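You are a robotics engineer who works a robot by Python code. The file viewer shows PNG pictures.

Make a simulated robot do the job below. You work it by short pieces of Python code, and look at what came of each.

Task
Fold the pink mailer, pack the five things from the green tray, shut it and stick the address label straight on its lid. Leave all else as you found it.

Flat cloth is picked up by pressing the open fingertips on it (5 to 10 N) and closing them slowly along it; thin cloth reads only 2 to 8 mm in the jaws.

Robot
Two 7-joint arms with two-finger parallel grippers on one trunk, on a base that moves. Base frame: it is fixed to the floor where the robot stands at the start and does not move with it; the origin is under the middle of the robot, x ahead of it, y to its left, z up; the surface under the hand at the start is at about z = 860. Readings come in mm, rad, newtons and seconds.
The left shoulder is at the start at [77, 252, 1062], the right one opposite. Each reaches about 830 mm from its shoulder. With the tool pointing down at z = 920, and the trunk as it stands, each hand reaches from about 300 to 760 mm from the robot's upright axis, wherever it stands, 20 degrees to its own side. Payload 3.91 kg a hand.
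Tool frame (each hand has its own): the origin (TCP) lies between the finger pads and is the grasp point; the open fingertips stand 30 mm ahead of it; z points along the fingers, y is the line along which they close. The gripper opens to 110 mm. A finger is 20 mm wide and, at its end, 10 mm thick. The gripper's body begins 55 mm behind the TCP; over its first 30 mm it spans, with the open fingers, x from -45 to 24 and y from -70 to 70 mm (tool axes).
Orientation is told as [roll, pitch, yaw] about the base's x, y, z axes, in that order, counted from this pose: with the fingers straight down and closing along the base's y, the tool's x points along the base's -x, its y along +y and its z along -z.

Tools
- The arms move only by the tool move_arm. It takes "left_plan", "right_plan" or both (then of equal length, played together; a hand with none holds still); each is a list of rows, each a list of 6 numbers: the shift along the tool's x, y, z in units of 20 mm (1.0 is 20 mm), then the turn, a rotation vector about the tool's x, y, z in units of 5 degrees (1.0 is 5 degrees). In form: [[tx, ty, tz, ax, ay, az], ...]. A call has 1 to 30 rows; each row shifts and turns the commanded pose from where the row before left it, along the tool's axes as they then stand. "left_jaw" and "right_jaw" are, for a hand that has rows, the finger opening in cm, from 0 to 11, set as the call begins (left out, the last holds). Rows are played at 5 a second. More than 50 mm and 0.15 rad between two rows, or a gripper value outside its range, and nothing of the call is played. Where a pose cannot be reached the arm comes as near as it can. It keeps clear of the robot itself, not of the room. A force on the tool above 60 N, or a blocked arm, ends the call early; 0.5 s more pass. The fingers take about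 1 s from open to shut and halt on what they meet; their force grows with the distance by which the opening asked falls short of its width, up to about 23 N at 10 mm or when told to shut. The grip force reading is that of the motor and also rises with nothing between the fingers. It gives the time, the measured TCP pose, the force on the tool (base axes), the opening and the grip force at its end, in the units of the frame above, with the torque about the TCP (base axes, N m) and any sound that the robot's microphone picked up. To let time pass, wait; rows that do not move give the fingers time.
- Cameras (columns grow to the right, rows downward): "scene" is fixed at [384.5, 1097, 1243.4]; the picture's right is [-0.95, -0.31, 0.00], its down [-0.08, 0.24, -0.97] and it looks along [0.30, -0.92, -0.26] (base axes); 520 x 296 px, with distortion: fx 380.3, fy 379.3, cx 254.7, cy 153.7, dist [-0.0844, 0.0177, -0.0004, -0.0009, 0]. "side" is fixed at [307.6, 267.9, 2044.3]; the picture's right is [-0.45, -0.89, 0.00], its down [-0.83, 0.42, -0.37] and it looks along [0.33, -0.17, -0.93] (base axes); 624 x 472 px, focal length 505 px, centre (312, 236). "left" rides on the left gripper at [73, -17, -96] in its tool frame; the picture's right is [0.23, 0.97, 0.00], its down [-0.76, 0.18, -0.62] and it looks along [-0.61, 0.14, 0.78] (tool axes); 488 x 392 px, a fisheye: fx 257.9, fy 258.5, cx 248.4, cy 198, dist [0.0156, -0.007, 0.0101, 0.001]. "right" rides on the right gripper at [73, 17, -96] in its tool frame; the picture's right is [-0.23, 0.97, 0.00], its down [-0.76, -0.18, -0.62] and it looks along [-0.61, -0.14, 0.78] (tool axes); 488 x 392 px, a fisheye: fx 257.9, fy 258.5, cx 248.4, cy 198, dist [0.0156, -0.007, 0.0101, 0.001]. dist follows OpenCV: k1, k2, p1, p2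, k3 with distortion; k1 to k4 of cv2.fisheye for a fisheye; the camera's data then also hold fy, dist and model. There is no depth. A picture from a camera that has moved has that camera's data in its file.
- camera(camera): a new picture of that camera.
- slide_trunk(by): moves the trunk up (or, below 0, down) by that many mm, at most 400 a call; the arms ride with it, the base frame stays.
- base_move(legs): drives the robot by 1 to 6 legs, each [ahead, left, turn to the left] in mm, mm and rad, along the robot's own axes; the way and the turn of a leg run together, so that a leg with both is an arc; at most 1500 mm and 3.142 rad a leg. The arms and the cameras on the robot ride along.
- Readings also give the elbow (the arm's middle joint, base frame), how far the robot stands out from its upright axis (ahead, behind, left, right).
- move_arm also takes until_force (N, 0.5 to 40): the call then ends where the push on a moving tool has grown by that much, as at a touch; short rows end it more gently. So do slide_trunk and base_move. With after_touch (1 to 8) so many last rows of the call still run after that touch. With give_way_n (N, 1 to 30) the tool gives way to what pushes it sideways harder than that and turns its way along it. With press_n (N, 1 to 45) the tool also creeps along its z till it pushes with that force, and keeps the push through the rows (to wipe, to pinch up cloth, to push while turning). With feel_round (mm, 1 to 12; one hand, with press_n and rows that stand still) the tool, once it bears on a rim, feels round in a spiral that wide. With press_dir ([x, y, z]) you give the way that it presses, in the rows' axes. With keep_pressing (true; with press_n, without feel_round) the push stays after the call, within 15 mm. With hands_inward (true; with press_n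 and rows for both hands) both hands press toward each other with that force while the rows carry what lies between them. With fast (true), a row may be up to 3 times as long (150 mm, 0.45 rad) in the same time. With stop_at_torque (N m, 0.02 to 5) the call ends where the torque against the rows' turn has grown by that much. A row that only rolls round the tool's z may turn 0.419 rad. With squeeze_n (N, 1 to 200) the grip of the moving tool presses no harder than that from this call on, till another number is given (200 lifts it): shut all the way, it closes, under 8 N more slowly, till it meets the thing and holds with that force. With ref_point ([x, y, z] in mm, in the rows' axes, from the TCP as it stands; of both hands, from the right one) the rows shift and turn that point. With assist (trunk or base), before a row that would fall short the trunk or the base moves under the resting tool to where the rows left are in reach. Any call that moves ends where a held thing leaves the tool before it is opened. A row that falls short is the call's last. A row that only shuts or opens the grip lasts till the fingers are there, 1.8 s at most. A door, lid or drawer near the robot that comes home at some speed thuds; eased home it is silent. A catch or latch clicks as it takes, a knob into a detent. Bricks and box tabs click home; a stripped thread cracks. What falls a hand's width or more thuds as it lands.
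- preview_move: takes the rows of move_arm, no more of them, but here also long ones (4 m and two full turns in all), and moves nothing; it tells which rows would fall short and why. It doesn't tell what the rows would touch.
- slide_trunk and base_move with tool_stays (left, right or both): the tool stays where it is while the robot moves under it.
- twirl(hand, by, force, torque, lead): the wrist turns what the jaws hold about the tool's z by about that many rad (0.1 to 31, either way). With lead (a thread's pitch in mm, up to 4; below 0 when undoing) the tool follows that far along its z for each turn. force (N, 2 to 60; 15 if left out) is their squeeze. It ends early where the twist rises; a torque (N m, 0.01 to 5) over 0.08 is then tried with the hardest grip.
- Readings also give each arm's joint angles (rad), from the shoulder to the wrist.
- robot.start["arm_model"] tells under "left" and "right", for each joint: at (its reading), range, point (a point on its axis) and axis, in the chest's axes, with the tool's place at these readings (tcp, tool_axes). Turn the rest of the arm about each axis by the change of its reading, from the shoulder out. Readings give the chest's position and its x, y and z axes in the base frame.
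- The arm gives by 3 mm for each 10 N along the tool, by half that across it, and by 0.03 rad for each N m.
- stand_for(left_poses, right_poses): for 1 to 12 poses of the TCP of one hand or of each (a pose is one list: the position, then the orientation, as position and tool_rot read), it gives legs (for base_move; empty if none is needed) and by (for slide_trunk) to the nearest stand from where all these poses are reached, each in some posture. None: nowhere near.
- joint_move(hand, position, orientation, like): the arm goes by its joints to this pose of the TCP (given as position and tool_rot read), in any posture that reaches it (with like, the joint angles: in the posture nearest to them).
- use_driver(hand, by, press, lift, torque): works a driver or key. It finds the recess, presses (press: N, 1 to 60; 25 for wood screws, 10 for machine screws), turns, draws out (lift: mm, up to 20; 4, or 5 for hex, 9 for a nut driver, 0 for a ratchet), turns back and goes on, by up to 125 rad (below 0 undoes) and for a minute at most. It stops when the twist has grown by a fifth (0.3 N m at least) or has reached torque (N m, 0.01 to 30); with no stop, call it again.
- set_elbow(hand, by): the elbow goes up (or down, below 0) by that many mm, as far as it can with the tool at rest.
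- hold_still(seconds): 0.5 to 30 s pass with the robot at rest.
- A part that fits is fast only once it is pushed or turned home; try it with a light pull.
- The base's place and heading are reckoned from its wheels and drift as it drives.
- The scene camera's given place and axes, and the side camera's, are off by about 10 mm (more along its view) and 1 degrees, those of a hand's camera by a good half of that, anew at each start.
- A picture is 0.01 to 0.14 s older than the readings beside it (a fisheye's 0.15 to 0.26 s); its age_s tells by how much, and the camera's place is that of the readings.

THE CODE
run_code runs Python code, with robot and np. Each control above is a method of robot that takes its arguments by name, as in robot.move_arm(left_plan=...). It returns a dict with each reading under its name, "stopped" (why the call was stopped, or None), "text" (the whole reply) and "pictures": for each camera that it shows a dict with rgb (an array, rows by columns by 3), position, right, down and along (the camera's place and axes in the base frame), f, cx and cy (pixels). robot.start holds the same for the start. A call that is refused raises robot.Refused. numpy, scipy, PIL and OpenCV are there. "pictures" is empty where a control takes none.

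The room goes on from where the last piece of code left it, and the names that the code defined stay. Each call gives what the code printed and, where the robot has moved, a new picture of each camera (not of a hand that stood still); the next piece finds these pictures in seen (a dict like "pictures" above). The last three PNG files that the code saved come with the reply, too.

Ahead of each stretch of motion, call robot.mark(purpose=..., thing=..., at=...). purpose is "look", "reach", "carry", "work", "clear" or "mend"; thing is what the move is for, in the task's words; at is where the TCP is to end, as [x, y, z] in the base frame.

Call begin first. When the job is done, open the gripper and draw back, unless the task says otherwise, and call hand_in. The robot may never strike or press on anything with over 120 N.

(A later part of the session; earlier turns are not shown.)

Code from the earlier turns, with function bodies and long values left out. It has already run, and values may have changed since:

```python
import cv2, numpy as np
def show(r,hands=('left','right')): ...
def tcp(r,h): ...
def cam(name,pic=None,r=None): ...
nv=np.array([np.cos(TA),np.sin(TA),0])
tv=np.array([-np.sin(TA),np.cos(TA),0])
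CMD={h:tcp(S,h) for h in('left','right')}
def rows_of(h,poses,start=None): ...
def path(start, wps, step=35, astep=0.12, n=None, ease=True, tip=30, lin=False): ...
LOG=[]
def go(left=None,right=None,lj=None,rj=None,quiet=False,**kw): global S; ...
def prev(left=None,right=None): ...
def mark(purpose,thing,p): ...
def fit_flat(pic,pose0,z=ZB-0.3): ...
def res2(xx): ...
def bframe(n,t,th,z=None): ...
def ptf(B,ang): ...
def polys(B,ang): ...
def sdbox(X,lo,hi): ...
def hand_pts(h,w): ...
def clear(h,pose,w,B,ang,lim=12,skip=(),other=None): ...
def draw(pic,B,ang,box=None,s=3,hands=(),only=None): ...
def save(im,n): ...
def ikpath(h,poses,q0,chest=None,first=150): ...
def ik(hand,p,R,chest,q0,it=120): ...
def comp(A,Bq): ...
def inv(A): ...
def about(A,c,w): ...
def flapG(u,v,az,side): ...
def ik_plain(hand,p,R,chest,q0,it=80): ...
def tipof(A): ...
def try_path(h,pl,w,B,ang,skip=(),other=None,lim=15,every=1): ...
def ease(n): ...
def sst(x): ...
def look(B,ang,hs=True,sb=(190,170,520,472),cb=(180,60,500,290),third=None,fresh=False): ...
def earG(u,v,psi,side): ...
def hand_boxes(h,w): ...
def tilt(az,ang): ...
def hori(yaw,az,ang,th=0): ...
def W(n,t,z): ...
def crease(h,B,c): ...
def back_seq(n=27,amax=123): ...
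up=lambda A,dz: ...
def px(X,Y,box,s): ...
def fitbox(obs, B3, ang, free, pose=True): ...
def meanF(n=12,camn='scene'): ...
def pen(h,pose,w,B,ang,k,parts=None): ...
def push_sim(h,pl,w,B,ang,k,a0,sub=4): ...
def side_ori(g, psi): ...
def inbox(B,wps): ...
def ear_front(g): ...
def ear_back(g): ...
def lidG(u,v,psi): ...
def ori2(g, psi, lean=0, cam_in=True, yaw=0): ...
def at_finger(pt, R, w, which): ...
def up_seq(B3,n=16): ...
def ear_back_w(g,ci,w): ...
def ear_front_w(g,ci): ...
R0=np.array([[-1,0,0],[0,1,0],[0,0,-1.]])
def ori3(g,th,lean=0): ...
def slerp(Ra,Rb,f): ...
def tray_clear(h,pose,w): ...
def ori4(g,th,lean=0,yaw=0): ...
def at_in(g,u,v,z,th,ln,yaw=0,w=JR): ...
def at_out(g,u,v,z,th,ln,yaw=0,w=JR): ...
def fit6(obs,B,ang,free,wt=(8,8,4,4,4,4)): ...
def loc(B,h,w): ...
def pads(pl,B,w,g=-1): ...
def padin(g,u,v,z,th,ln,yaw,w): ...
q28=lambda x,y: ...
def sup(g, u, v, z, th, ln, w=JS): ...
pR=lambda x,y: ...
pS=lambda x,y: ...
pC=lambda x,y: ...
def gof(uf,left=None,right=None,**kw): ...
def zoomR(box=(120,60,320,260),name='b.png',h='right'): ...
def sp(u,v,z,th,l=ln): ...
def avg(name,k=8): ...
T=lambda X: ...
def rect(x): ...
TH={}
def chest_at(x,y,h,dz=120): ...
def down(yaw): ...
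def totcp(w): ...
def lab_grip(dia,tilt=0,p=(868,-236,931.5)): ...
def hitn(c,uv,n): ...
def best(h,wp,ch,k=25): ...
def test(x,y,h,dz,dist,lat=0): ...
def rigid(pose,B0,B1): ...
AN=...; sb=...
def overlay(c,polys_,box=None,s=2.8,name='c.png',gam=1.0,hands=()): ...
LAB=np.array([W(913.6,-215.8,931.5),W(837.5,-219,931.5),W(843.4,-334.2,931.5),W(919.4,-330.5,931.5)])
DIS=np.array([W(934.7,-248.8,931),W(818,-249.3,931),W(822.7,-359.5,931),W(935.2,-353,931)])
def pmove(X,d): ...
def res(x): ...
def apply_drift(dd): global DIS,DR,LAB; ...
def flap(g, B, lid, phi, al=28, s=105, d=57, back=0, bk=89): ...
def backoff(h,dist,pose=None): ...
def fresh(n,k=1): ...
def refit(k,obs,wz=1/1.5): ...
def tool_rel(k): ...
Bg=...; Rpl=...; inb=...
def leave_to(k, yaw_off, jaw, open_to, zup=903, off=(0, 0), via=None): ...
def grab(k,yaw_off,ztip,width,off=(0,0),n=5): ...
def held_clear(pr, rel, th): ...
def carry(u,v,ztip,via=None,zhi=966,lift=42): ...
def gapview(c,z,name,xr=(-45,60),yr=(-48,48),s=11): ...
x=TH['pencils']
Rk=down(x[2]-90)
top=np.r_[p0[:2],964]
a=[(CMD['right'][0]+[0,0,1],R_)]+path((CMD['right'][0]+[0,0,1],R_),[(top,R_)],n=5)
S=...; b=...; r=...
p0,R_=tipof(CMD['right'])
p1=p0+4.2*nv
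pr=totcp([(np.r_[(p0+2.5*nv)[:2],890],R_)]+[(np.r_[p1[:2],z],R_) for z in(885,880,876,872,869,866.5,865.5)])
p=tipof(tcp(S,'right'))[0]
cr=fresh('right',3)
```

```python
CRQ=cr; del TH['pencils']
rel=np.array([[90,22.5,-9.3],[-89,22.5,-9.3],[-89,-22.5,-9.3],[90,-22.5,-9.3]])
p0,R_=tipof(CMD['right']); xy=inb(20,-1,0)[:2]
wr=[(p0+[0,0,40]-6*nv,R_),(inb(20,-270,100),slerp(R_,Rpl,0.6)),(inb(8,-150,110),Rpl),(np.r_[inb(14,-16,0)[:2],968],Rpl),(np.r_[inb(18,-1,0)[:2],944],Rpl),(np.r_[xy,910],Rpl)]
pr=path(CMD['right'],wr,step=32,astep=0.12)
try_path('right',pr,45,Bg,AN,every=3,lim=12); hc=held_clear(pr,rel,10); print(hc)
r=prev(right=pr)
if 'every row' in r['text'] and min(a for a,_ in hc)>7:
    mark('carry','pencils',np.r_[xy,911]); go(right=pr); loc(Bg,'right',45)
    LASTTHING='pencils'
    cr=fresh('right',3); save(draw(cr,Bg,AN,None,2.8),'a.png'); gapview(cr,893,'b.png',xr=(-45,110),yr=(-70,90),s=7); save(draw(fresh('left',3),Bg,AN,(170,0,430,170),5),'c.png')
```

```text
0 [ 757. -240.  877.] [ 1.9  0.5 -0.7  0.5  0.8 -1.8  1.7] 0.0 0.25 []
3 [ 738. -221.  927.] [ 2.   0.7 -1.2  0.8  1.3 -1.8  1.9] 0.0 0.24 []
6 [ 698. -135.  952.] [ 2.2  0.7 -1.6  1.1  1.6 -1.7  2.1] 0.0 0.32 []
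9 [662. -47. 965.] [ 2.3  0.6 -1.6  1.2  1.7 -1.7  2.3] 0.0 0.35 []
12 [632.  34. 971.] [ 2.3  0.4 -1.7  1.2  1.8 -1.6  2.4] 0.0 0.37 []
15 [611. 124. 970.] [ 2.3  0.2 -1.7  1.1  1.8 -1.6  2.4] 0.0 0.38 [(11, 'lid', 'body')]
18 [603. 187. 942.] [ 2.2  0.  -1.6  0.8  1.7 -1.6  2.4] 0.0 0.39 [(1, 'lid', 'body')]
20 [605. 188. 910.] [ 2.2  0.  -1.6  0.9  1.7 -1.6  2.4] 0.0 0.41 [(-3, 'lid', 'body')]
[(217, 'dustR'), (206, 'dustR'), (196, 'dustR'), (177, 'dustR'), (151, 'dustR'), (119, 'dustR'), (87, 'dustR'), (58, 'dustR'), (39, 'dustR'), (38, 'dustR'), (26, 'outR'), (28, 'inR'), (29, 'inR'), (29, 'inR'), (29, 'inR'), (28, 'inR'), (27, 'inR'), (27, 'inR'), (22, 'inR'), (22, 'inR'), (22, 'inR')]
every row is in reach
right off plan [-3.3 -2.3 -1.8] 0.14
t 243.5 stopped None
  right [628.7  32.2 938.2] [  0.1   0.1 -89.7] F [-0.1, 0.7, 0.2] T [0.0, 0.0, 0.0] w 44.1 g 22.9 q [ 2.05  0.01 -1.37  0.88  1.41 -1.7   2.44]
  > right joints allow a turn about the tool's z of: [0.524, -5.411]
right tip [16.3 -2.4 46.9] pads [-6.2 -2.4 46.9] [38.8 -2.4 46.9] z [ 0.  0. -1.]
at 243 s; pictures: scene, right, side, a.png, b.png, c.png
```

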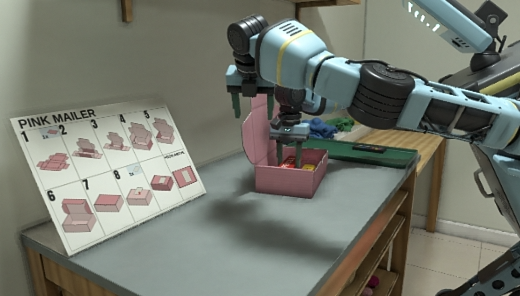

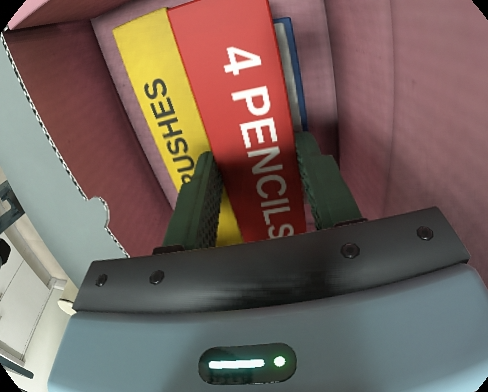

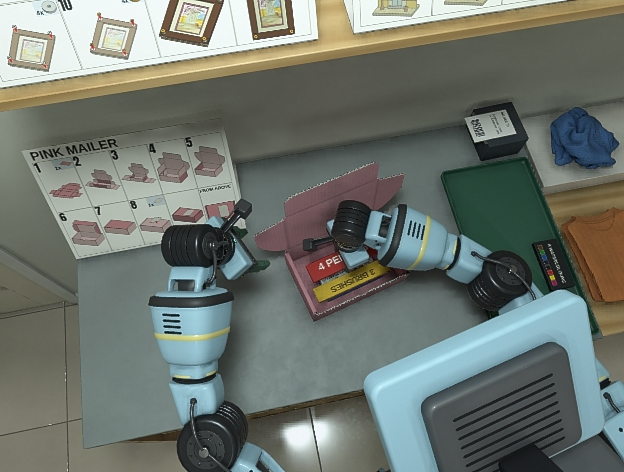

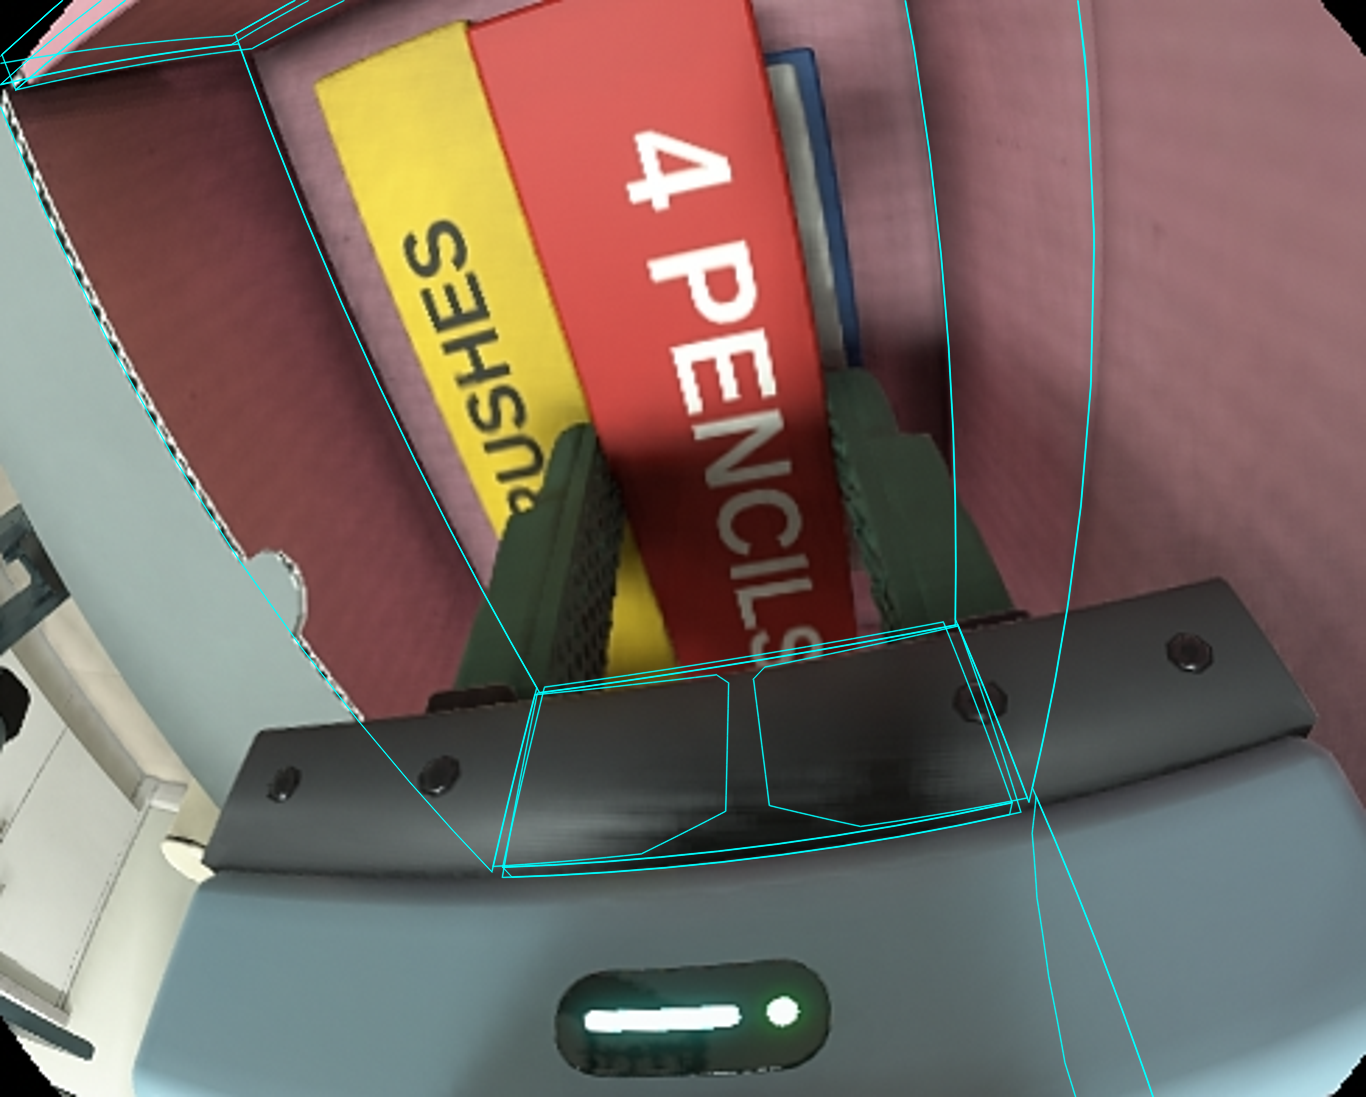

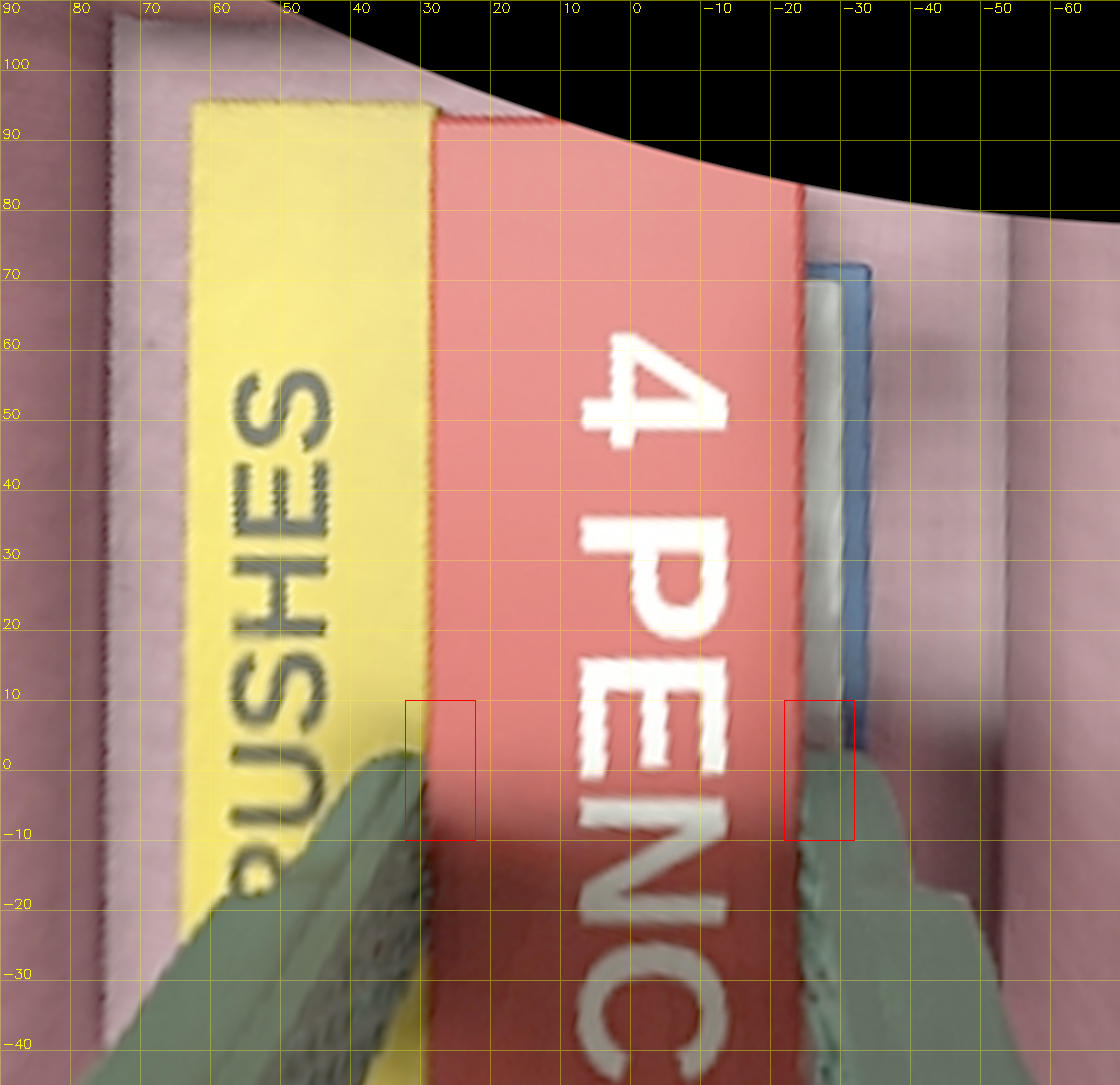

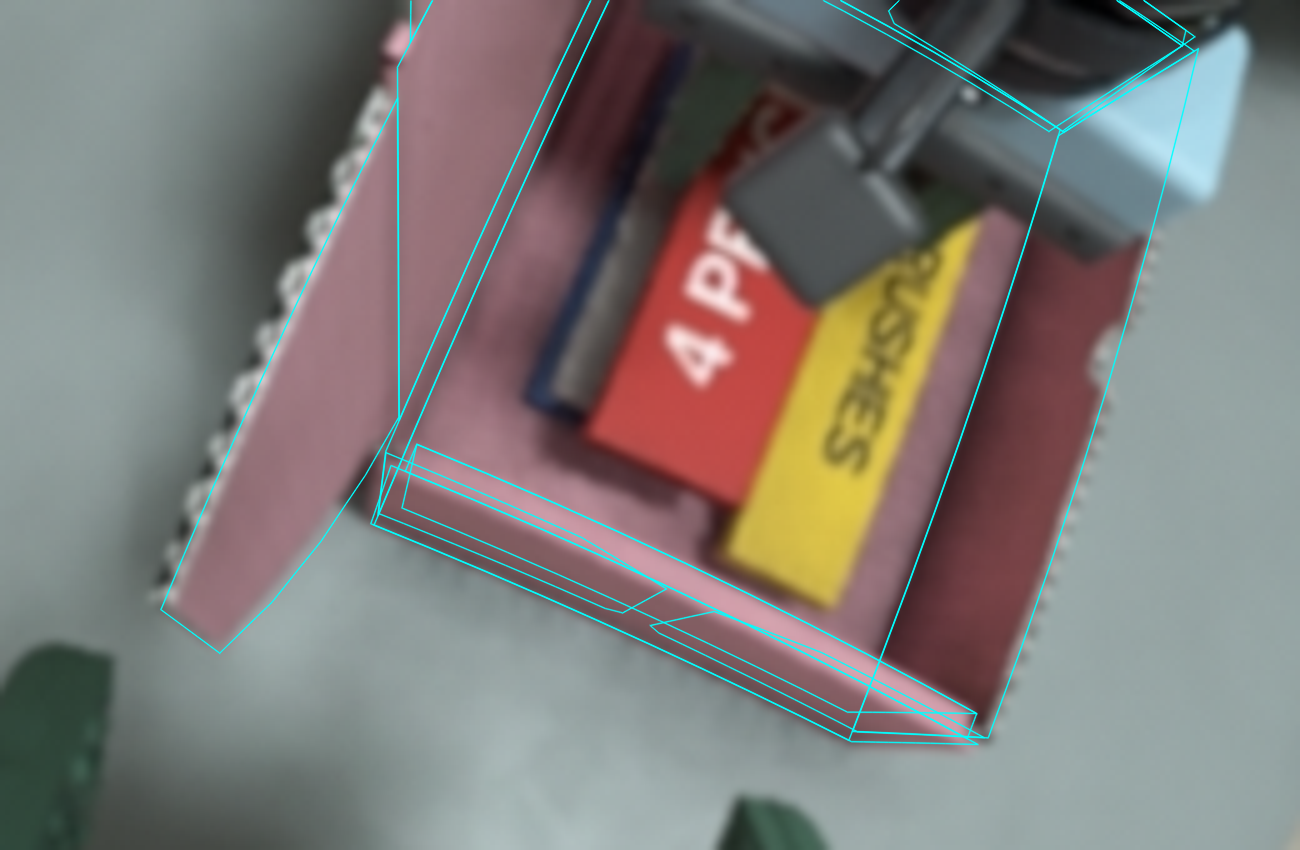

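```python
p0,R_=tipof(CMD['right']); p1=p0+Bg[1]@[6.3,1.5,0]
pr=totcp([(np.r_[(p0*0.4+p1*0.6)[:2],906],R_)]+[(np.r_[p1[:2],z],R_) for z in(901,896,891,887,884.5,882.5,881,879.5,878)])
gof(3,right=pr); loc(Bg,'right',45); print(tipof(tcp(S,'right'))[0].round(1))
cr=fresh('right',2); save(draw(cr,Bg,AN,None,2.8),'a.png')
```

```text
right off plan [-2.4  1.2  3.4] 0.21
t 246.2 stopped stopped in row 10 (right hand): the force on the tool changed by as much as was asked; the commanded pose now lies on the row's line, as far along as the tool got
  right [636.8  36.9 911.4] [  0.1   0.2 -89.7] F [-0.2, -0.5, 0.2] T [0.02, 0.04, 0.0] w 44.1 g 23.4 q [ 2.01 -0.02 -1.37  0.81  1.38 -1.66  2.4 ]
  > right joints allow a turn about the tool's z of: [0.524, -5.411]
  > stopped in row 10 (right hand): the force on the tool changed by as much as was asked; the commanded pose now lies on the row's line, as far along as the tool got
right tip [24.4  2.3 20.1] pads [ 1.9  2.3 20.1] [46.9  2.3 20.1] z [ 0.  0. -1.]
[636.9  37.  881.4]
at 246 s; pictures: scene, right, side, a.png
```

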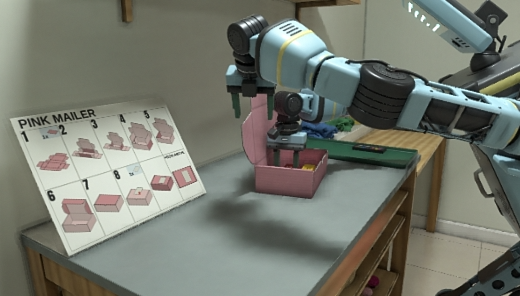

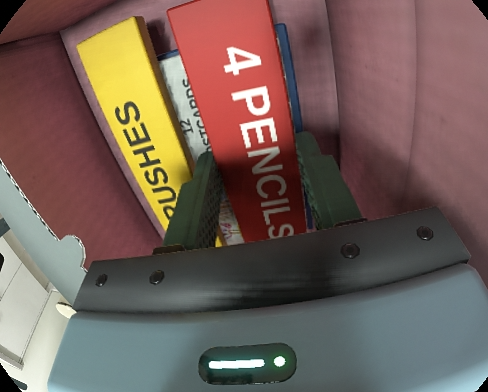

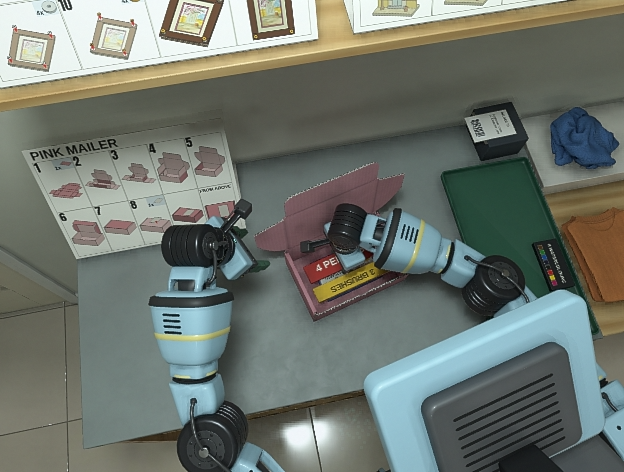

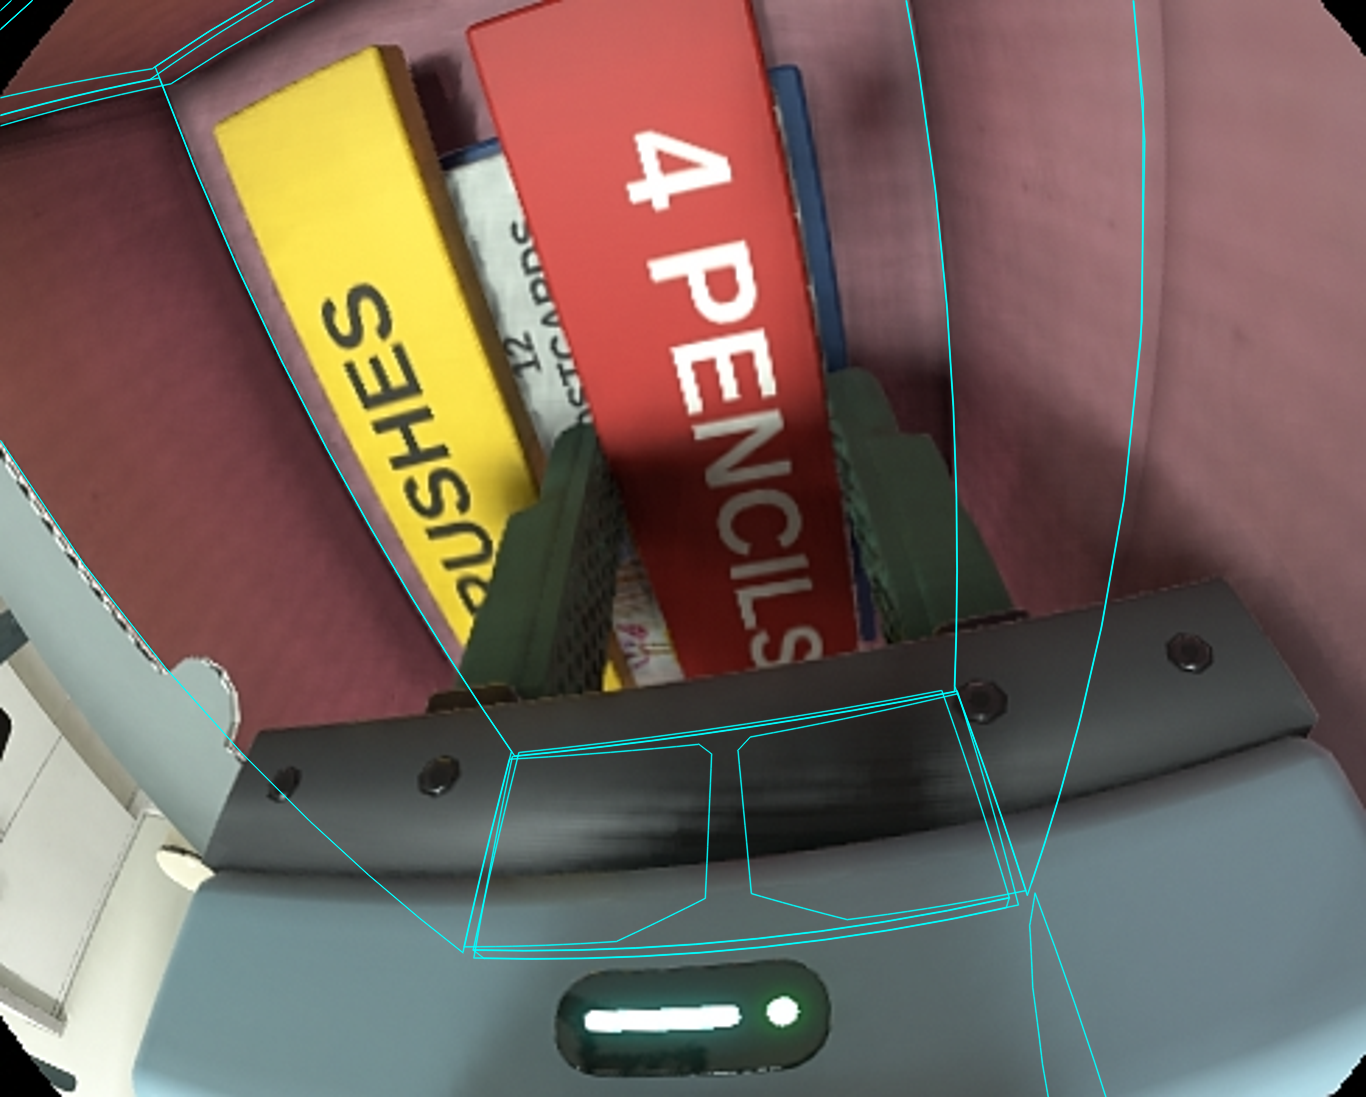

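```python
cr=leave_to('watercolours',0,72,50,zup=890,off=(2,19),via=inb(-30,-175,112))
if cr is not None:
    overlay(cr,[rect(v) for v in TH.values()],None,2.8,'a.png',gam=0.6); gapview(cr,879,'b.png',xr=(-70,90),yr=(-50,80),s=7)
    save(draw(fresh('side',3),Bg,AN,sb,6),'c.png')
```

```text
every row is in reach
F [-0.8, -0.5, 0.8] None
right off plan [ 1.2 -3.  -0.4] 0.24
t 251.8 stopped None
  right [ 416.3 -417.5  919.6] [  0.2   0.  -14.6] F [-1.0, 0.7, -0.2] T [0.02, 0.04, 0.02] w 71.9 g 0.1 q [ 1.88  1.5  -1.34  2.    1.57 -1.6   0.76]
  > right joints allow a turn about the tool's z of: [2.094, -3.665]
at 252 s; pictures: scene, right, side, a.png, b.png, c.png
```

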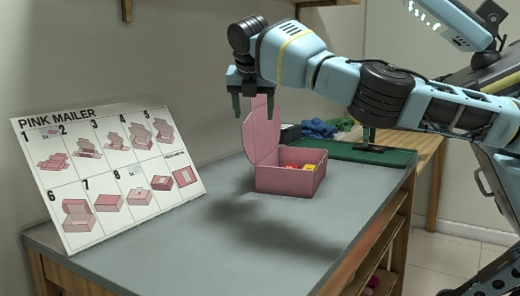

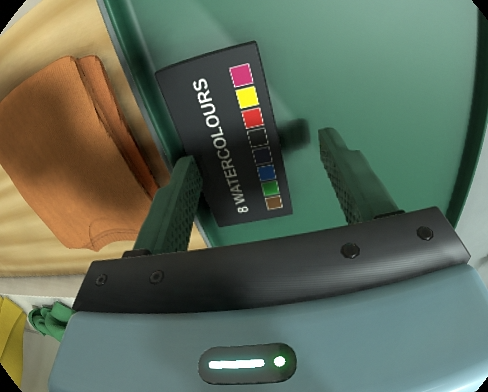

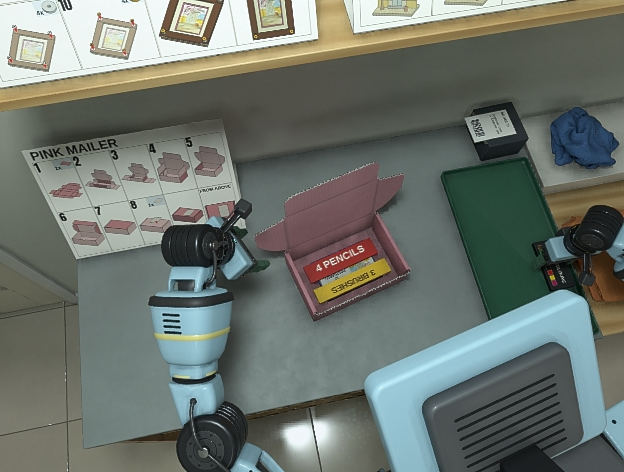

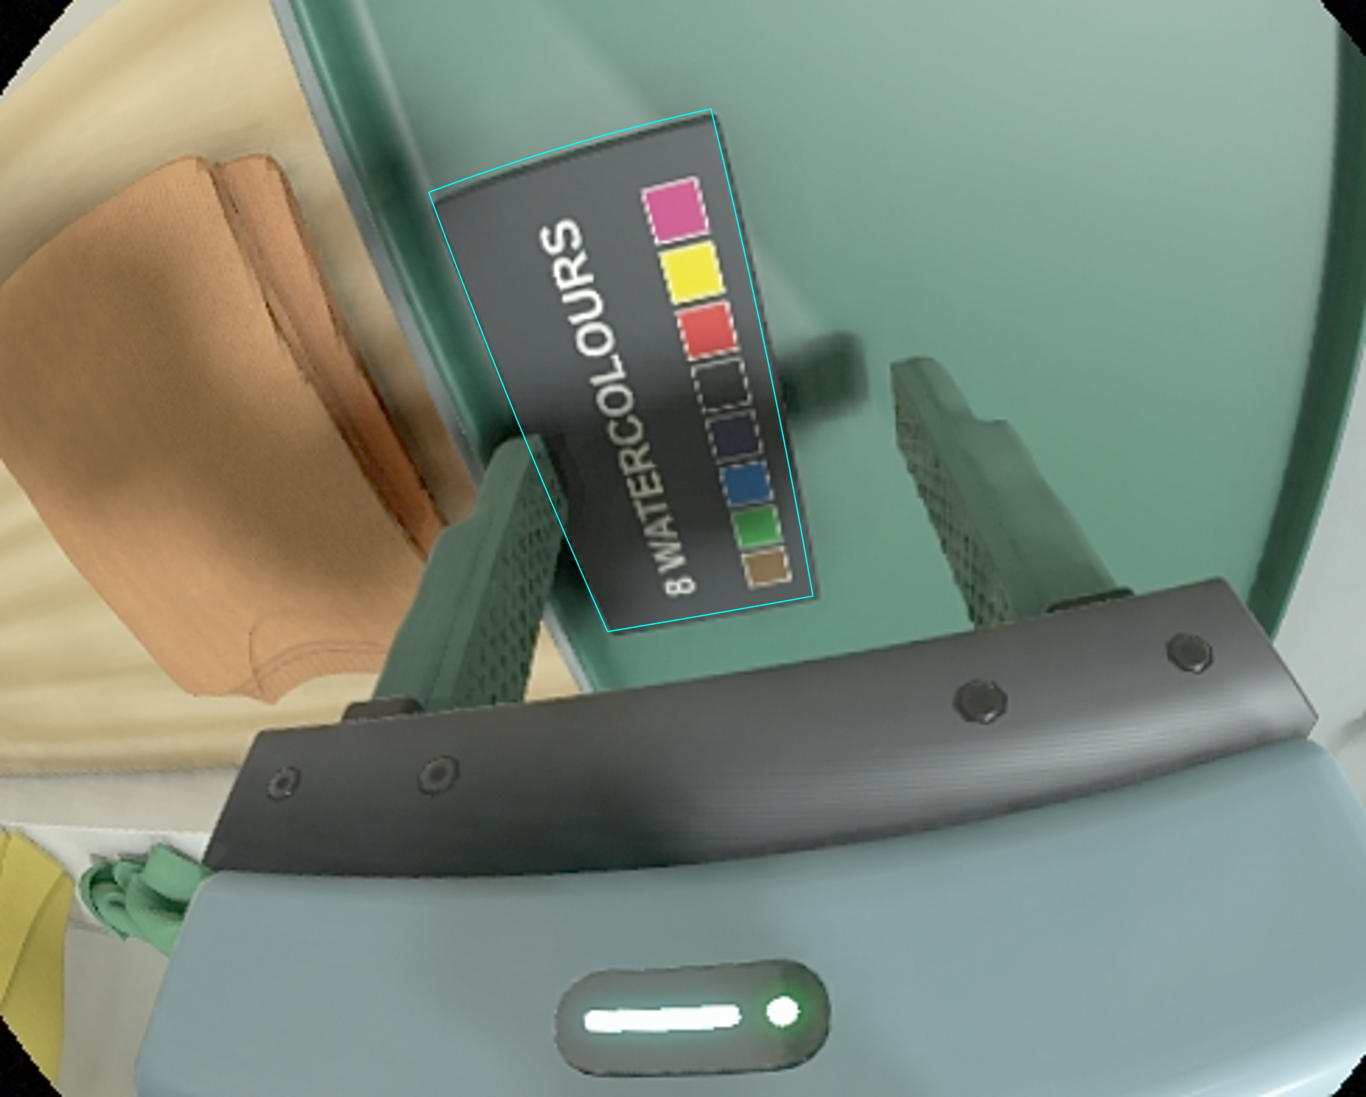

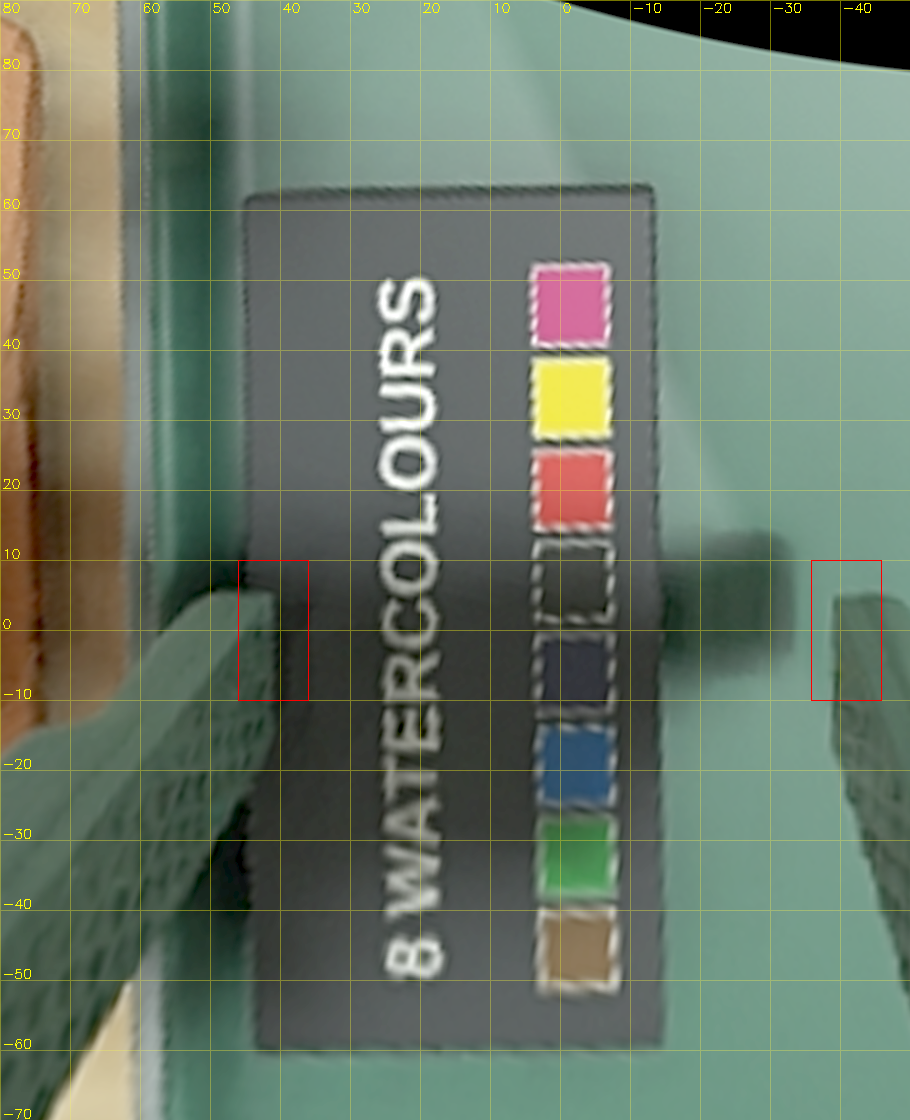

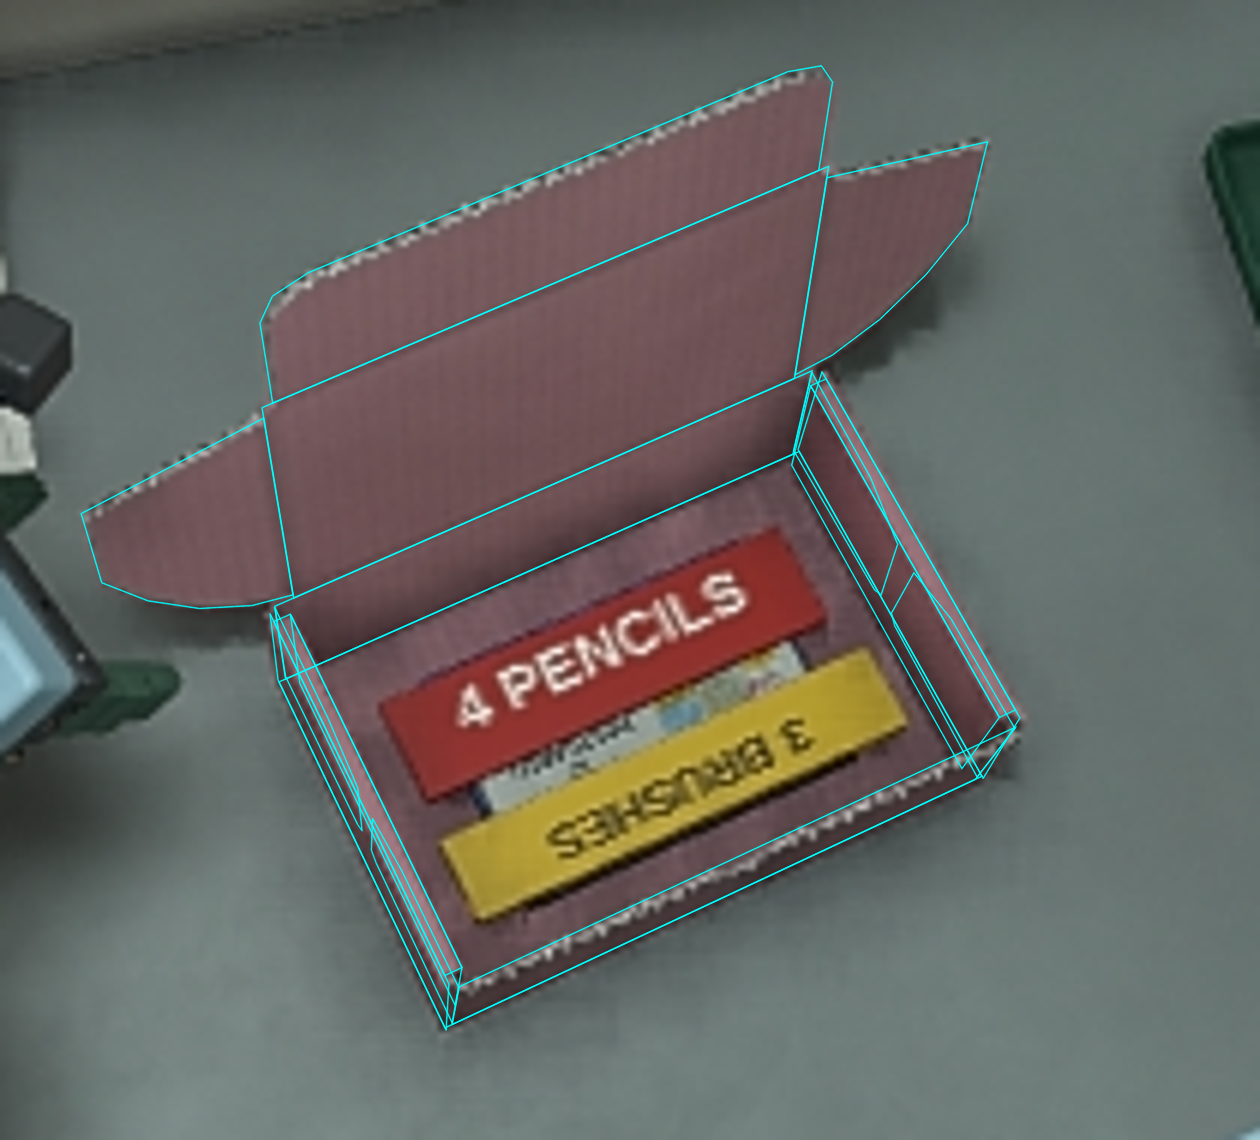

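```python
p0,R_=tipof(CMD['right']); p1=p0+3*tv-1*nv
mark('work','watercolours',np.r_[(p1+12*tv)[:2],909])
go(right=totcp([(np.r_[(p0+2*tv)[:2],884.5],R_),(np.r_[p1[:2],881],R_)]),quiet=True); print(T(tipof(tcp(S,'right'))[0]),S['right_contact_force'])
q=CMD['right']
go(right=[(q[0]+d*tv,q[1]) for d in(0,0,0,2,5,8,11,13)],press_n=6); print(T(tipof(tcp(S,'right'))[0]))
cr=fresh('right',3); gapview(cr,879,'b.png',xr=(-70,90),yr=(-50,80),s=7)
```

```text
[ 503.7 -298.4  880.2] [-0.3, -0.3, 0.3]
right off plan [-0.6 -3.5 -2.8] 0.66
t 254.5 stopped None
  right [ 417.4 -401.8  908.2] [ -0.6  -0.1 -14.3] F [-0.6, -1.7, 7.3] T [-0.33, 0.06, 0.07] w 72.7 g 0.8 q [ 1.85  1.47 -1.34  2.02  1.54 -1.58  0.81]
  > right joints allow a turn about the tool's z of: [2.094, -3.665]
[ 503.2 -287.5  878.2]
at 255 s; pictures: scene, right, side, b.png
```

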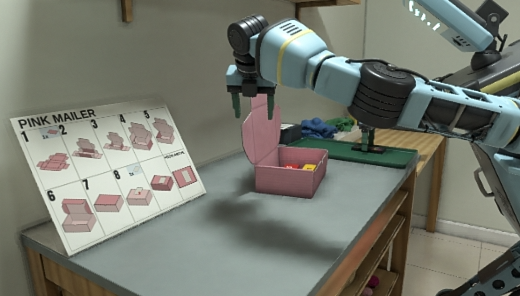

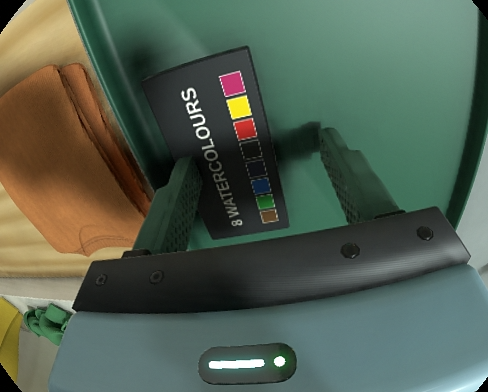

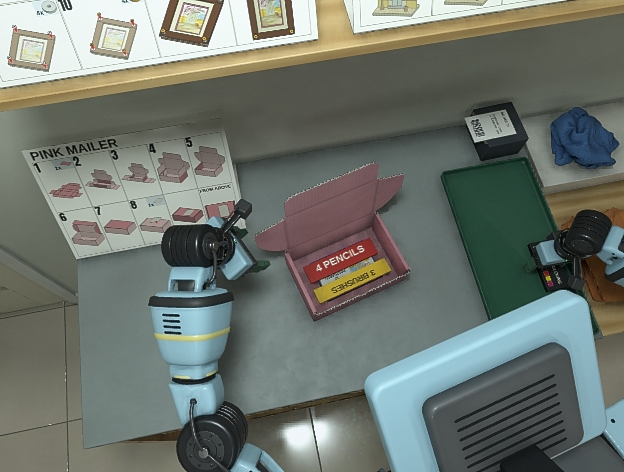

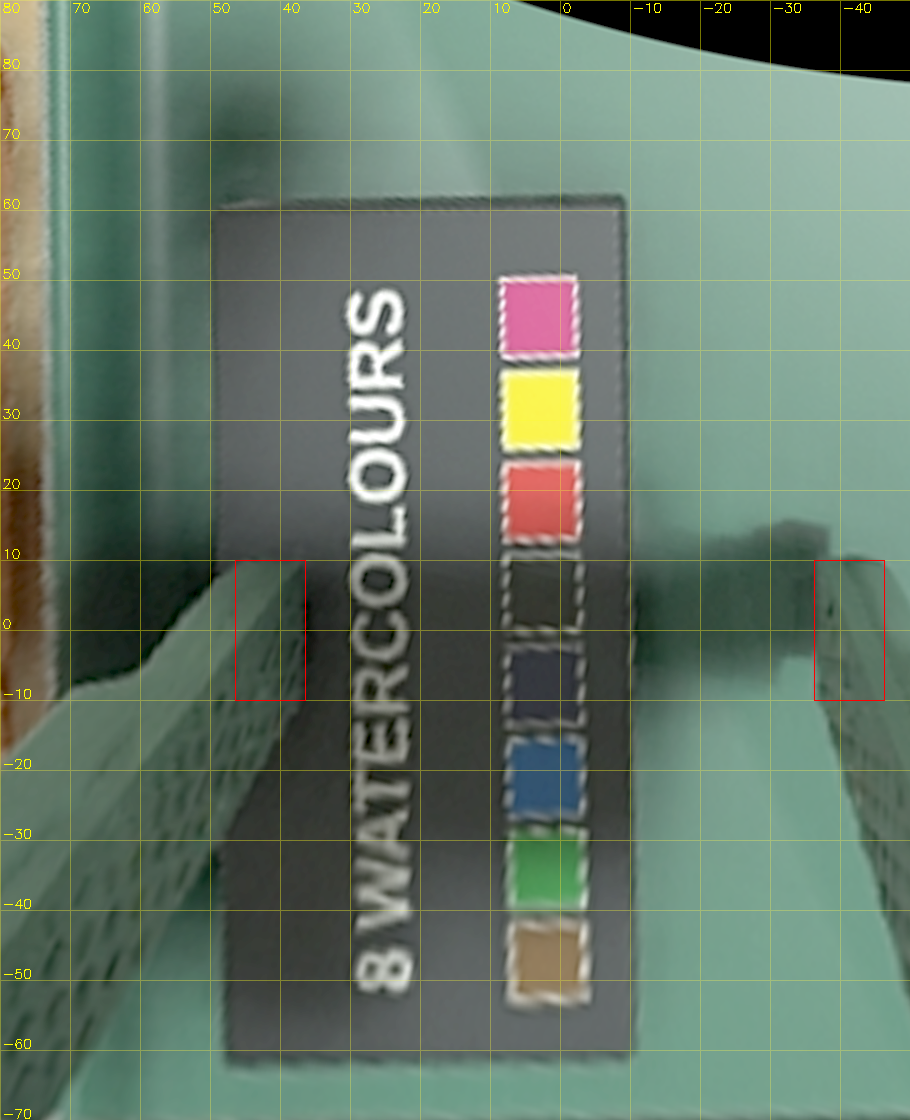

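```python
p0,R_=tipof(CMD['right']); g0=p0-18.3*tv; Rk=down(0.5)
mark('reach','watercolours',np.r_[g0[:2],896])
pr=totcp([(p0+[0,0,5],R_),(np.r_[(p0*0.5+g0*0.5)[:2],885],slerp(R_,Rk,.5)),(np.r_[g0[:2],883],Rk)]+[(np.r_[g0[:2],z],Rk) for z in(879,874,870,868)])
gof(6,right=pr)
p=tipof(tcp(S,'right'))[0]; print(T(p))
if p[2]<871:
    go(right=[CMD['right']]*2,rj=38,quiet=True); print('width',S['right_width'],S['right_finger_force'],S['right_contact_force'],T(tipof(tcp(S,'right'))[0]))
cr=fresh('right',2); gapview(cr,878.3,'b.png',xr=(-70,90),yr=(-60,70),s=7)
```

```text
right off plan [-0.4 -0.4 -4.5] 0.52
t 256.8 stopped None
  right [ 412.4 -420.2  893.5] [  0.5   0.1 -13.7] F [0.9, 0.4, 0.9] T [0.03, -0.01, -0.01] w 72.0 g 0.0 q [ 1.81  1.51 -1.35  2.    1.54 -1.53  0.74]
  > right joints allow a turn about the tool's z of: [2.269, -3.665]
[ 502.8 -305.9  863.5]
width 59.1 22.8 [0.6, 0.0, 0.5] [ 502.9 -306.1  863.5]
at 258 s; pictures: scene, right, side, b.png
```

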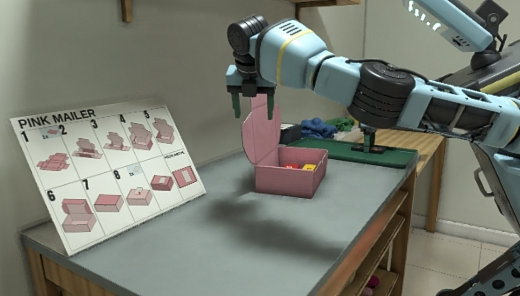

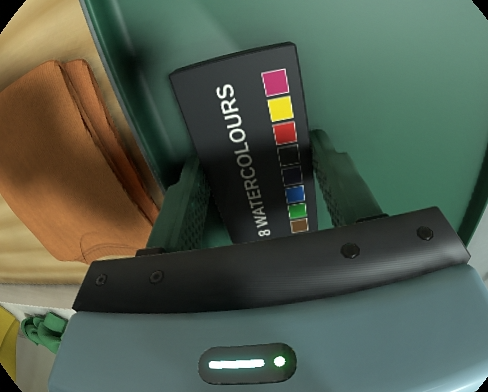

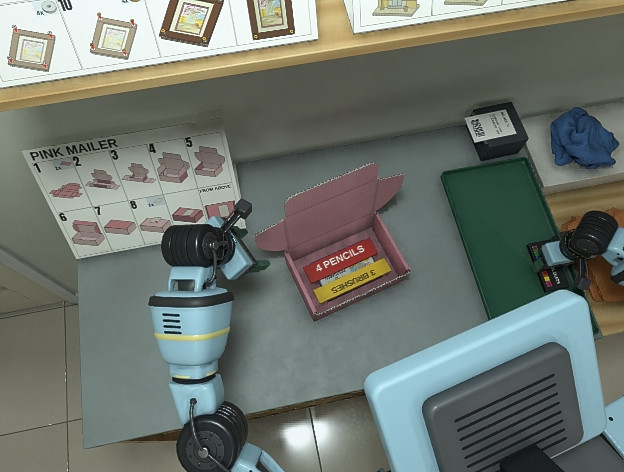

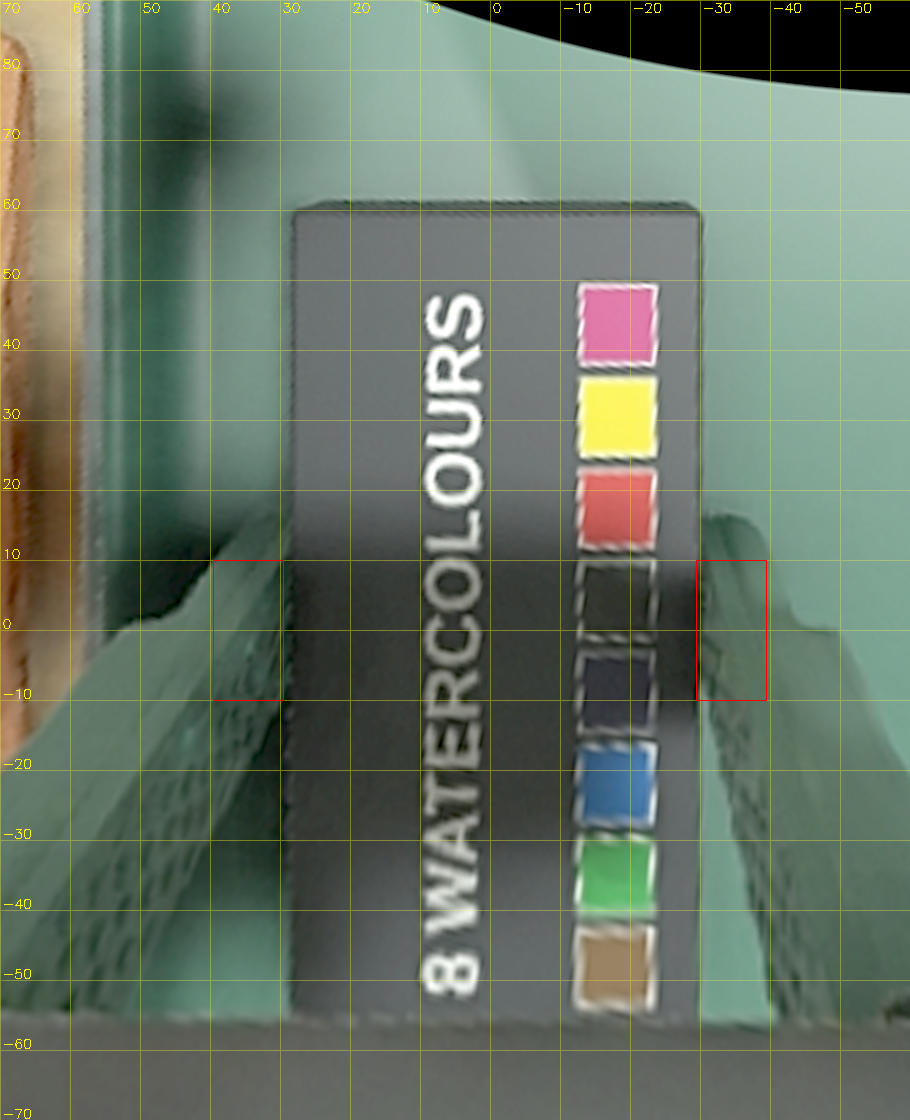

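```python
CMD['right']=tcp(S,'right'); TH.pop('watercolours')
rel=np.array([[60,29.5,-15],[-62,29.5,-15],[-62,-29.5,-15],[60,-29.5,-15]])
Rkeep=Rpl; Rpl=Bg[1]@R0
pr=carry(3,0,899,via=inb(-25,-170,112))
try_path('right',pr,60,Bg,AN,every=3,lim=14,other=('left',tcp(S,'left'),70)); hc=held_clear(pr,rel,15); print(hc)
r=prev(right=pr)
if 'every row' in r['text'] and min(a for a,_ in hc)>7:
    mark('carry','watercolours',np.r_[pr[-1][0][:2],923]); go(right=pr); loc(Bg,'right',60)
    q=CMD['right']
    if S['right_contact_force'][2]<1.5:
        gof(2.5,right=[(q[0]-[0,0,d],q[1]) for d in(2,3.5,5,6.5,8,9.5)])
    loc(Bg,'right',60); LASTTHING='watercolours'
    cr=fresh('right',3); save(draw(cr,Bg,AN,None,2.8),'a.png'); save(draw(fresh('left',3),Bg,AN,(170,0,430,170),5),'c.png')
```

```text
0 [ 503. -306.  876.] [ 1.8  1.5 -1.3  2.   1.6 -1.6  0.7] 0.0 0.45 []
3 [ 509. -293.  924.] [ 1.9  1.5 -1.2  2.   1.6 -1.7  0.7] 0.0 0.3 []
6 [ 540. -220.  950.] [ 2.1  1.2 -1.4  1.9  1.6 -1.7  0.8] 0.0 0.26 []
9 [ 579. -112.  966.] [ 2.3  0.9 -1.6  1.7  1.7 -1.7  0.9] 0.0 0.32 []
12 [602.  -7. 973.] [ 2.3  0.6 -1.6  1.5  1.7 -1.6  0.9] 0.0 0.36 []
15 [599.  86. 972.] [ 2.3  0.3 -1.6  1.3  1.8 -1.6  0.9] 0.0 0.37 []
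18 [590. 172. 964.] [ 2.3  0.1 -1.6  1.   1.7 -1.6  0.9] 0.0 0.37 []
21 [588. 185. 903.] [ 2.1  0.1 -1.6  1.   1.6 -1.6  0.9] 0.0 0.44 []
22 [588. 185. 899.] [ 2.1  0.1 -1.6  1.   1.6 -1.6  0.9] 0.0 0.44 []
[(322, 'outR'), (322, 'outR'), (319, 'outR'), (308, 'outR'), (289, 'outR'), (264, 'outR'), (235, 'outR'), (203, 'outR'), (170, 'outR'), (134, 'dustR'), (99, 'dustR'), (70, 'dustR'), (48, 'outR'), (33, 'outR'), (31, 'inR'), (31, 'inR'), (28, 'lid'), (24, 'lid'), (20, 'lid'), (16, 'back'), (15, 'back'), (15, 'back'), (14, 'back')]
every row is in reach
right off plan [1.4 1.6 2. ] 0.33
t 262.5 stopped None
  right [617.2  35.8 931. ] [0.1 0.3 0.1] F [0.7, -0.3, -0.3] T [0.02, 0.02, 0.01] w 59.1 g 23.0 q [ 2.06  0.04 -1.46  0.96  1.49 -1.65  0.92]
  > right joints allow a turn about the tool's z of: [2.094, -3.84]
right tip [ 4.6  1.3 39.7] pads [  4.5 -28.7  39.6] [ 4.6 31.3 39.8] z [-0.  0. -1.]
right off plan [-0.4  0.9  3.6] 0.4
t 264.7 stopped stopped in row 6 (right hand): the force on the tool changed by as much as was asked; the commanded pose now lies on the row's line, as far along as the tool got
  right [615.3  35.6 923.1] [0.2 0.3 0. ] F [0.1, -0.7, 0.4] T [0.04, 0.02, -0.01] w 59.1 g 22.8 q [ 2.05  0.04 -1.46  0.96  1.48 -1.64  0.92]
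  > right joints allow a turn about the tool's z of: [2.094, -3.84]
  > stopped in row 6 (right hand): the force on the tool changed by as much as was asked; the commanded pose now lies on the row's line, as far along as the tool got
right tip [ 2.7  1.1 31.8] pads [  2.5 -28.9  31.7] [ 2.8 31.1 31.9] z [-0.  0. -1.]
at 265 s; pictures: scene, right, side, a.png, c.png
```

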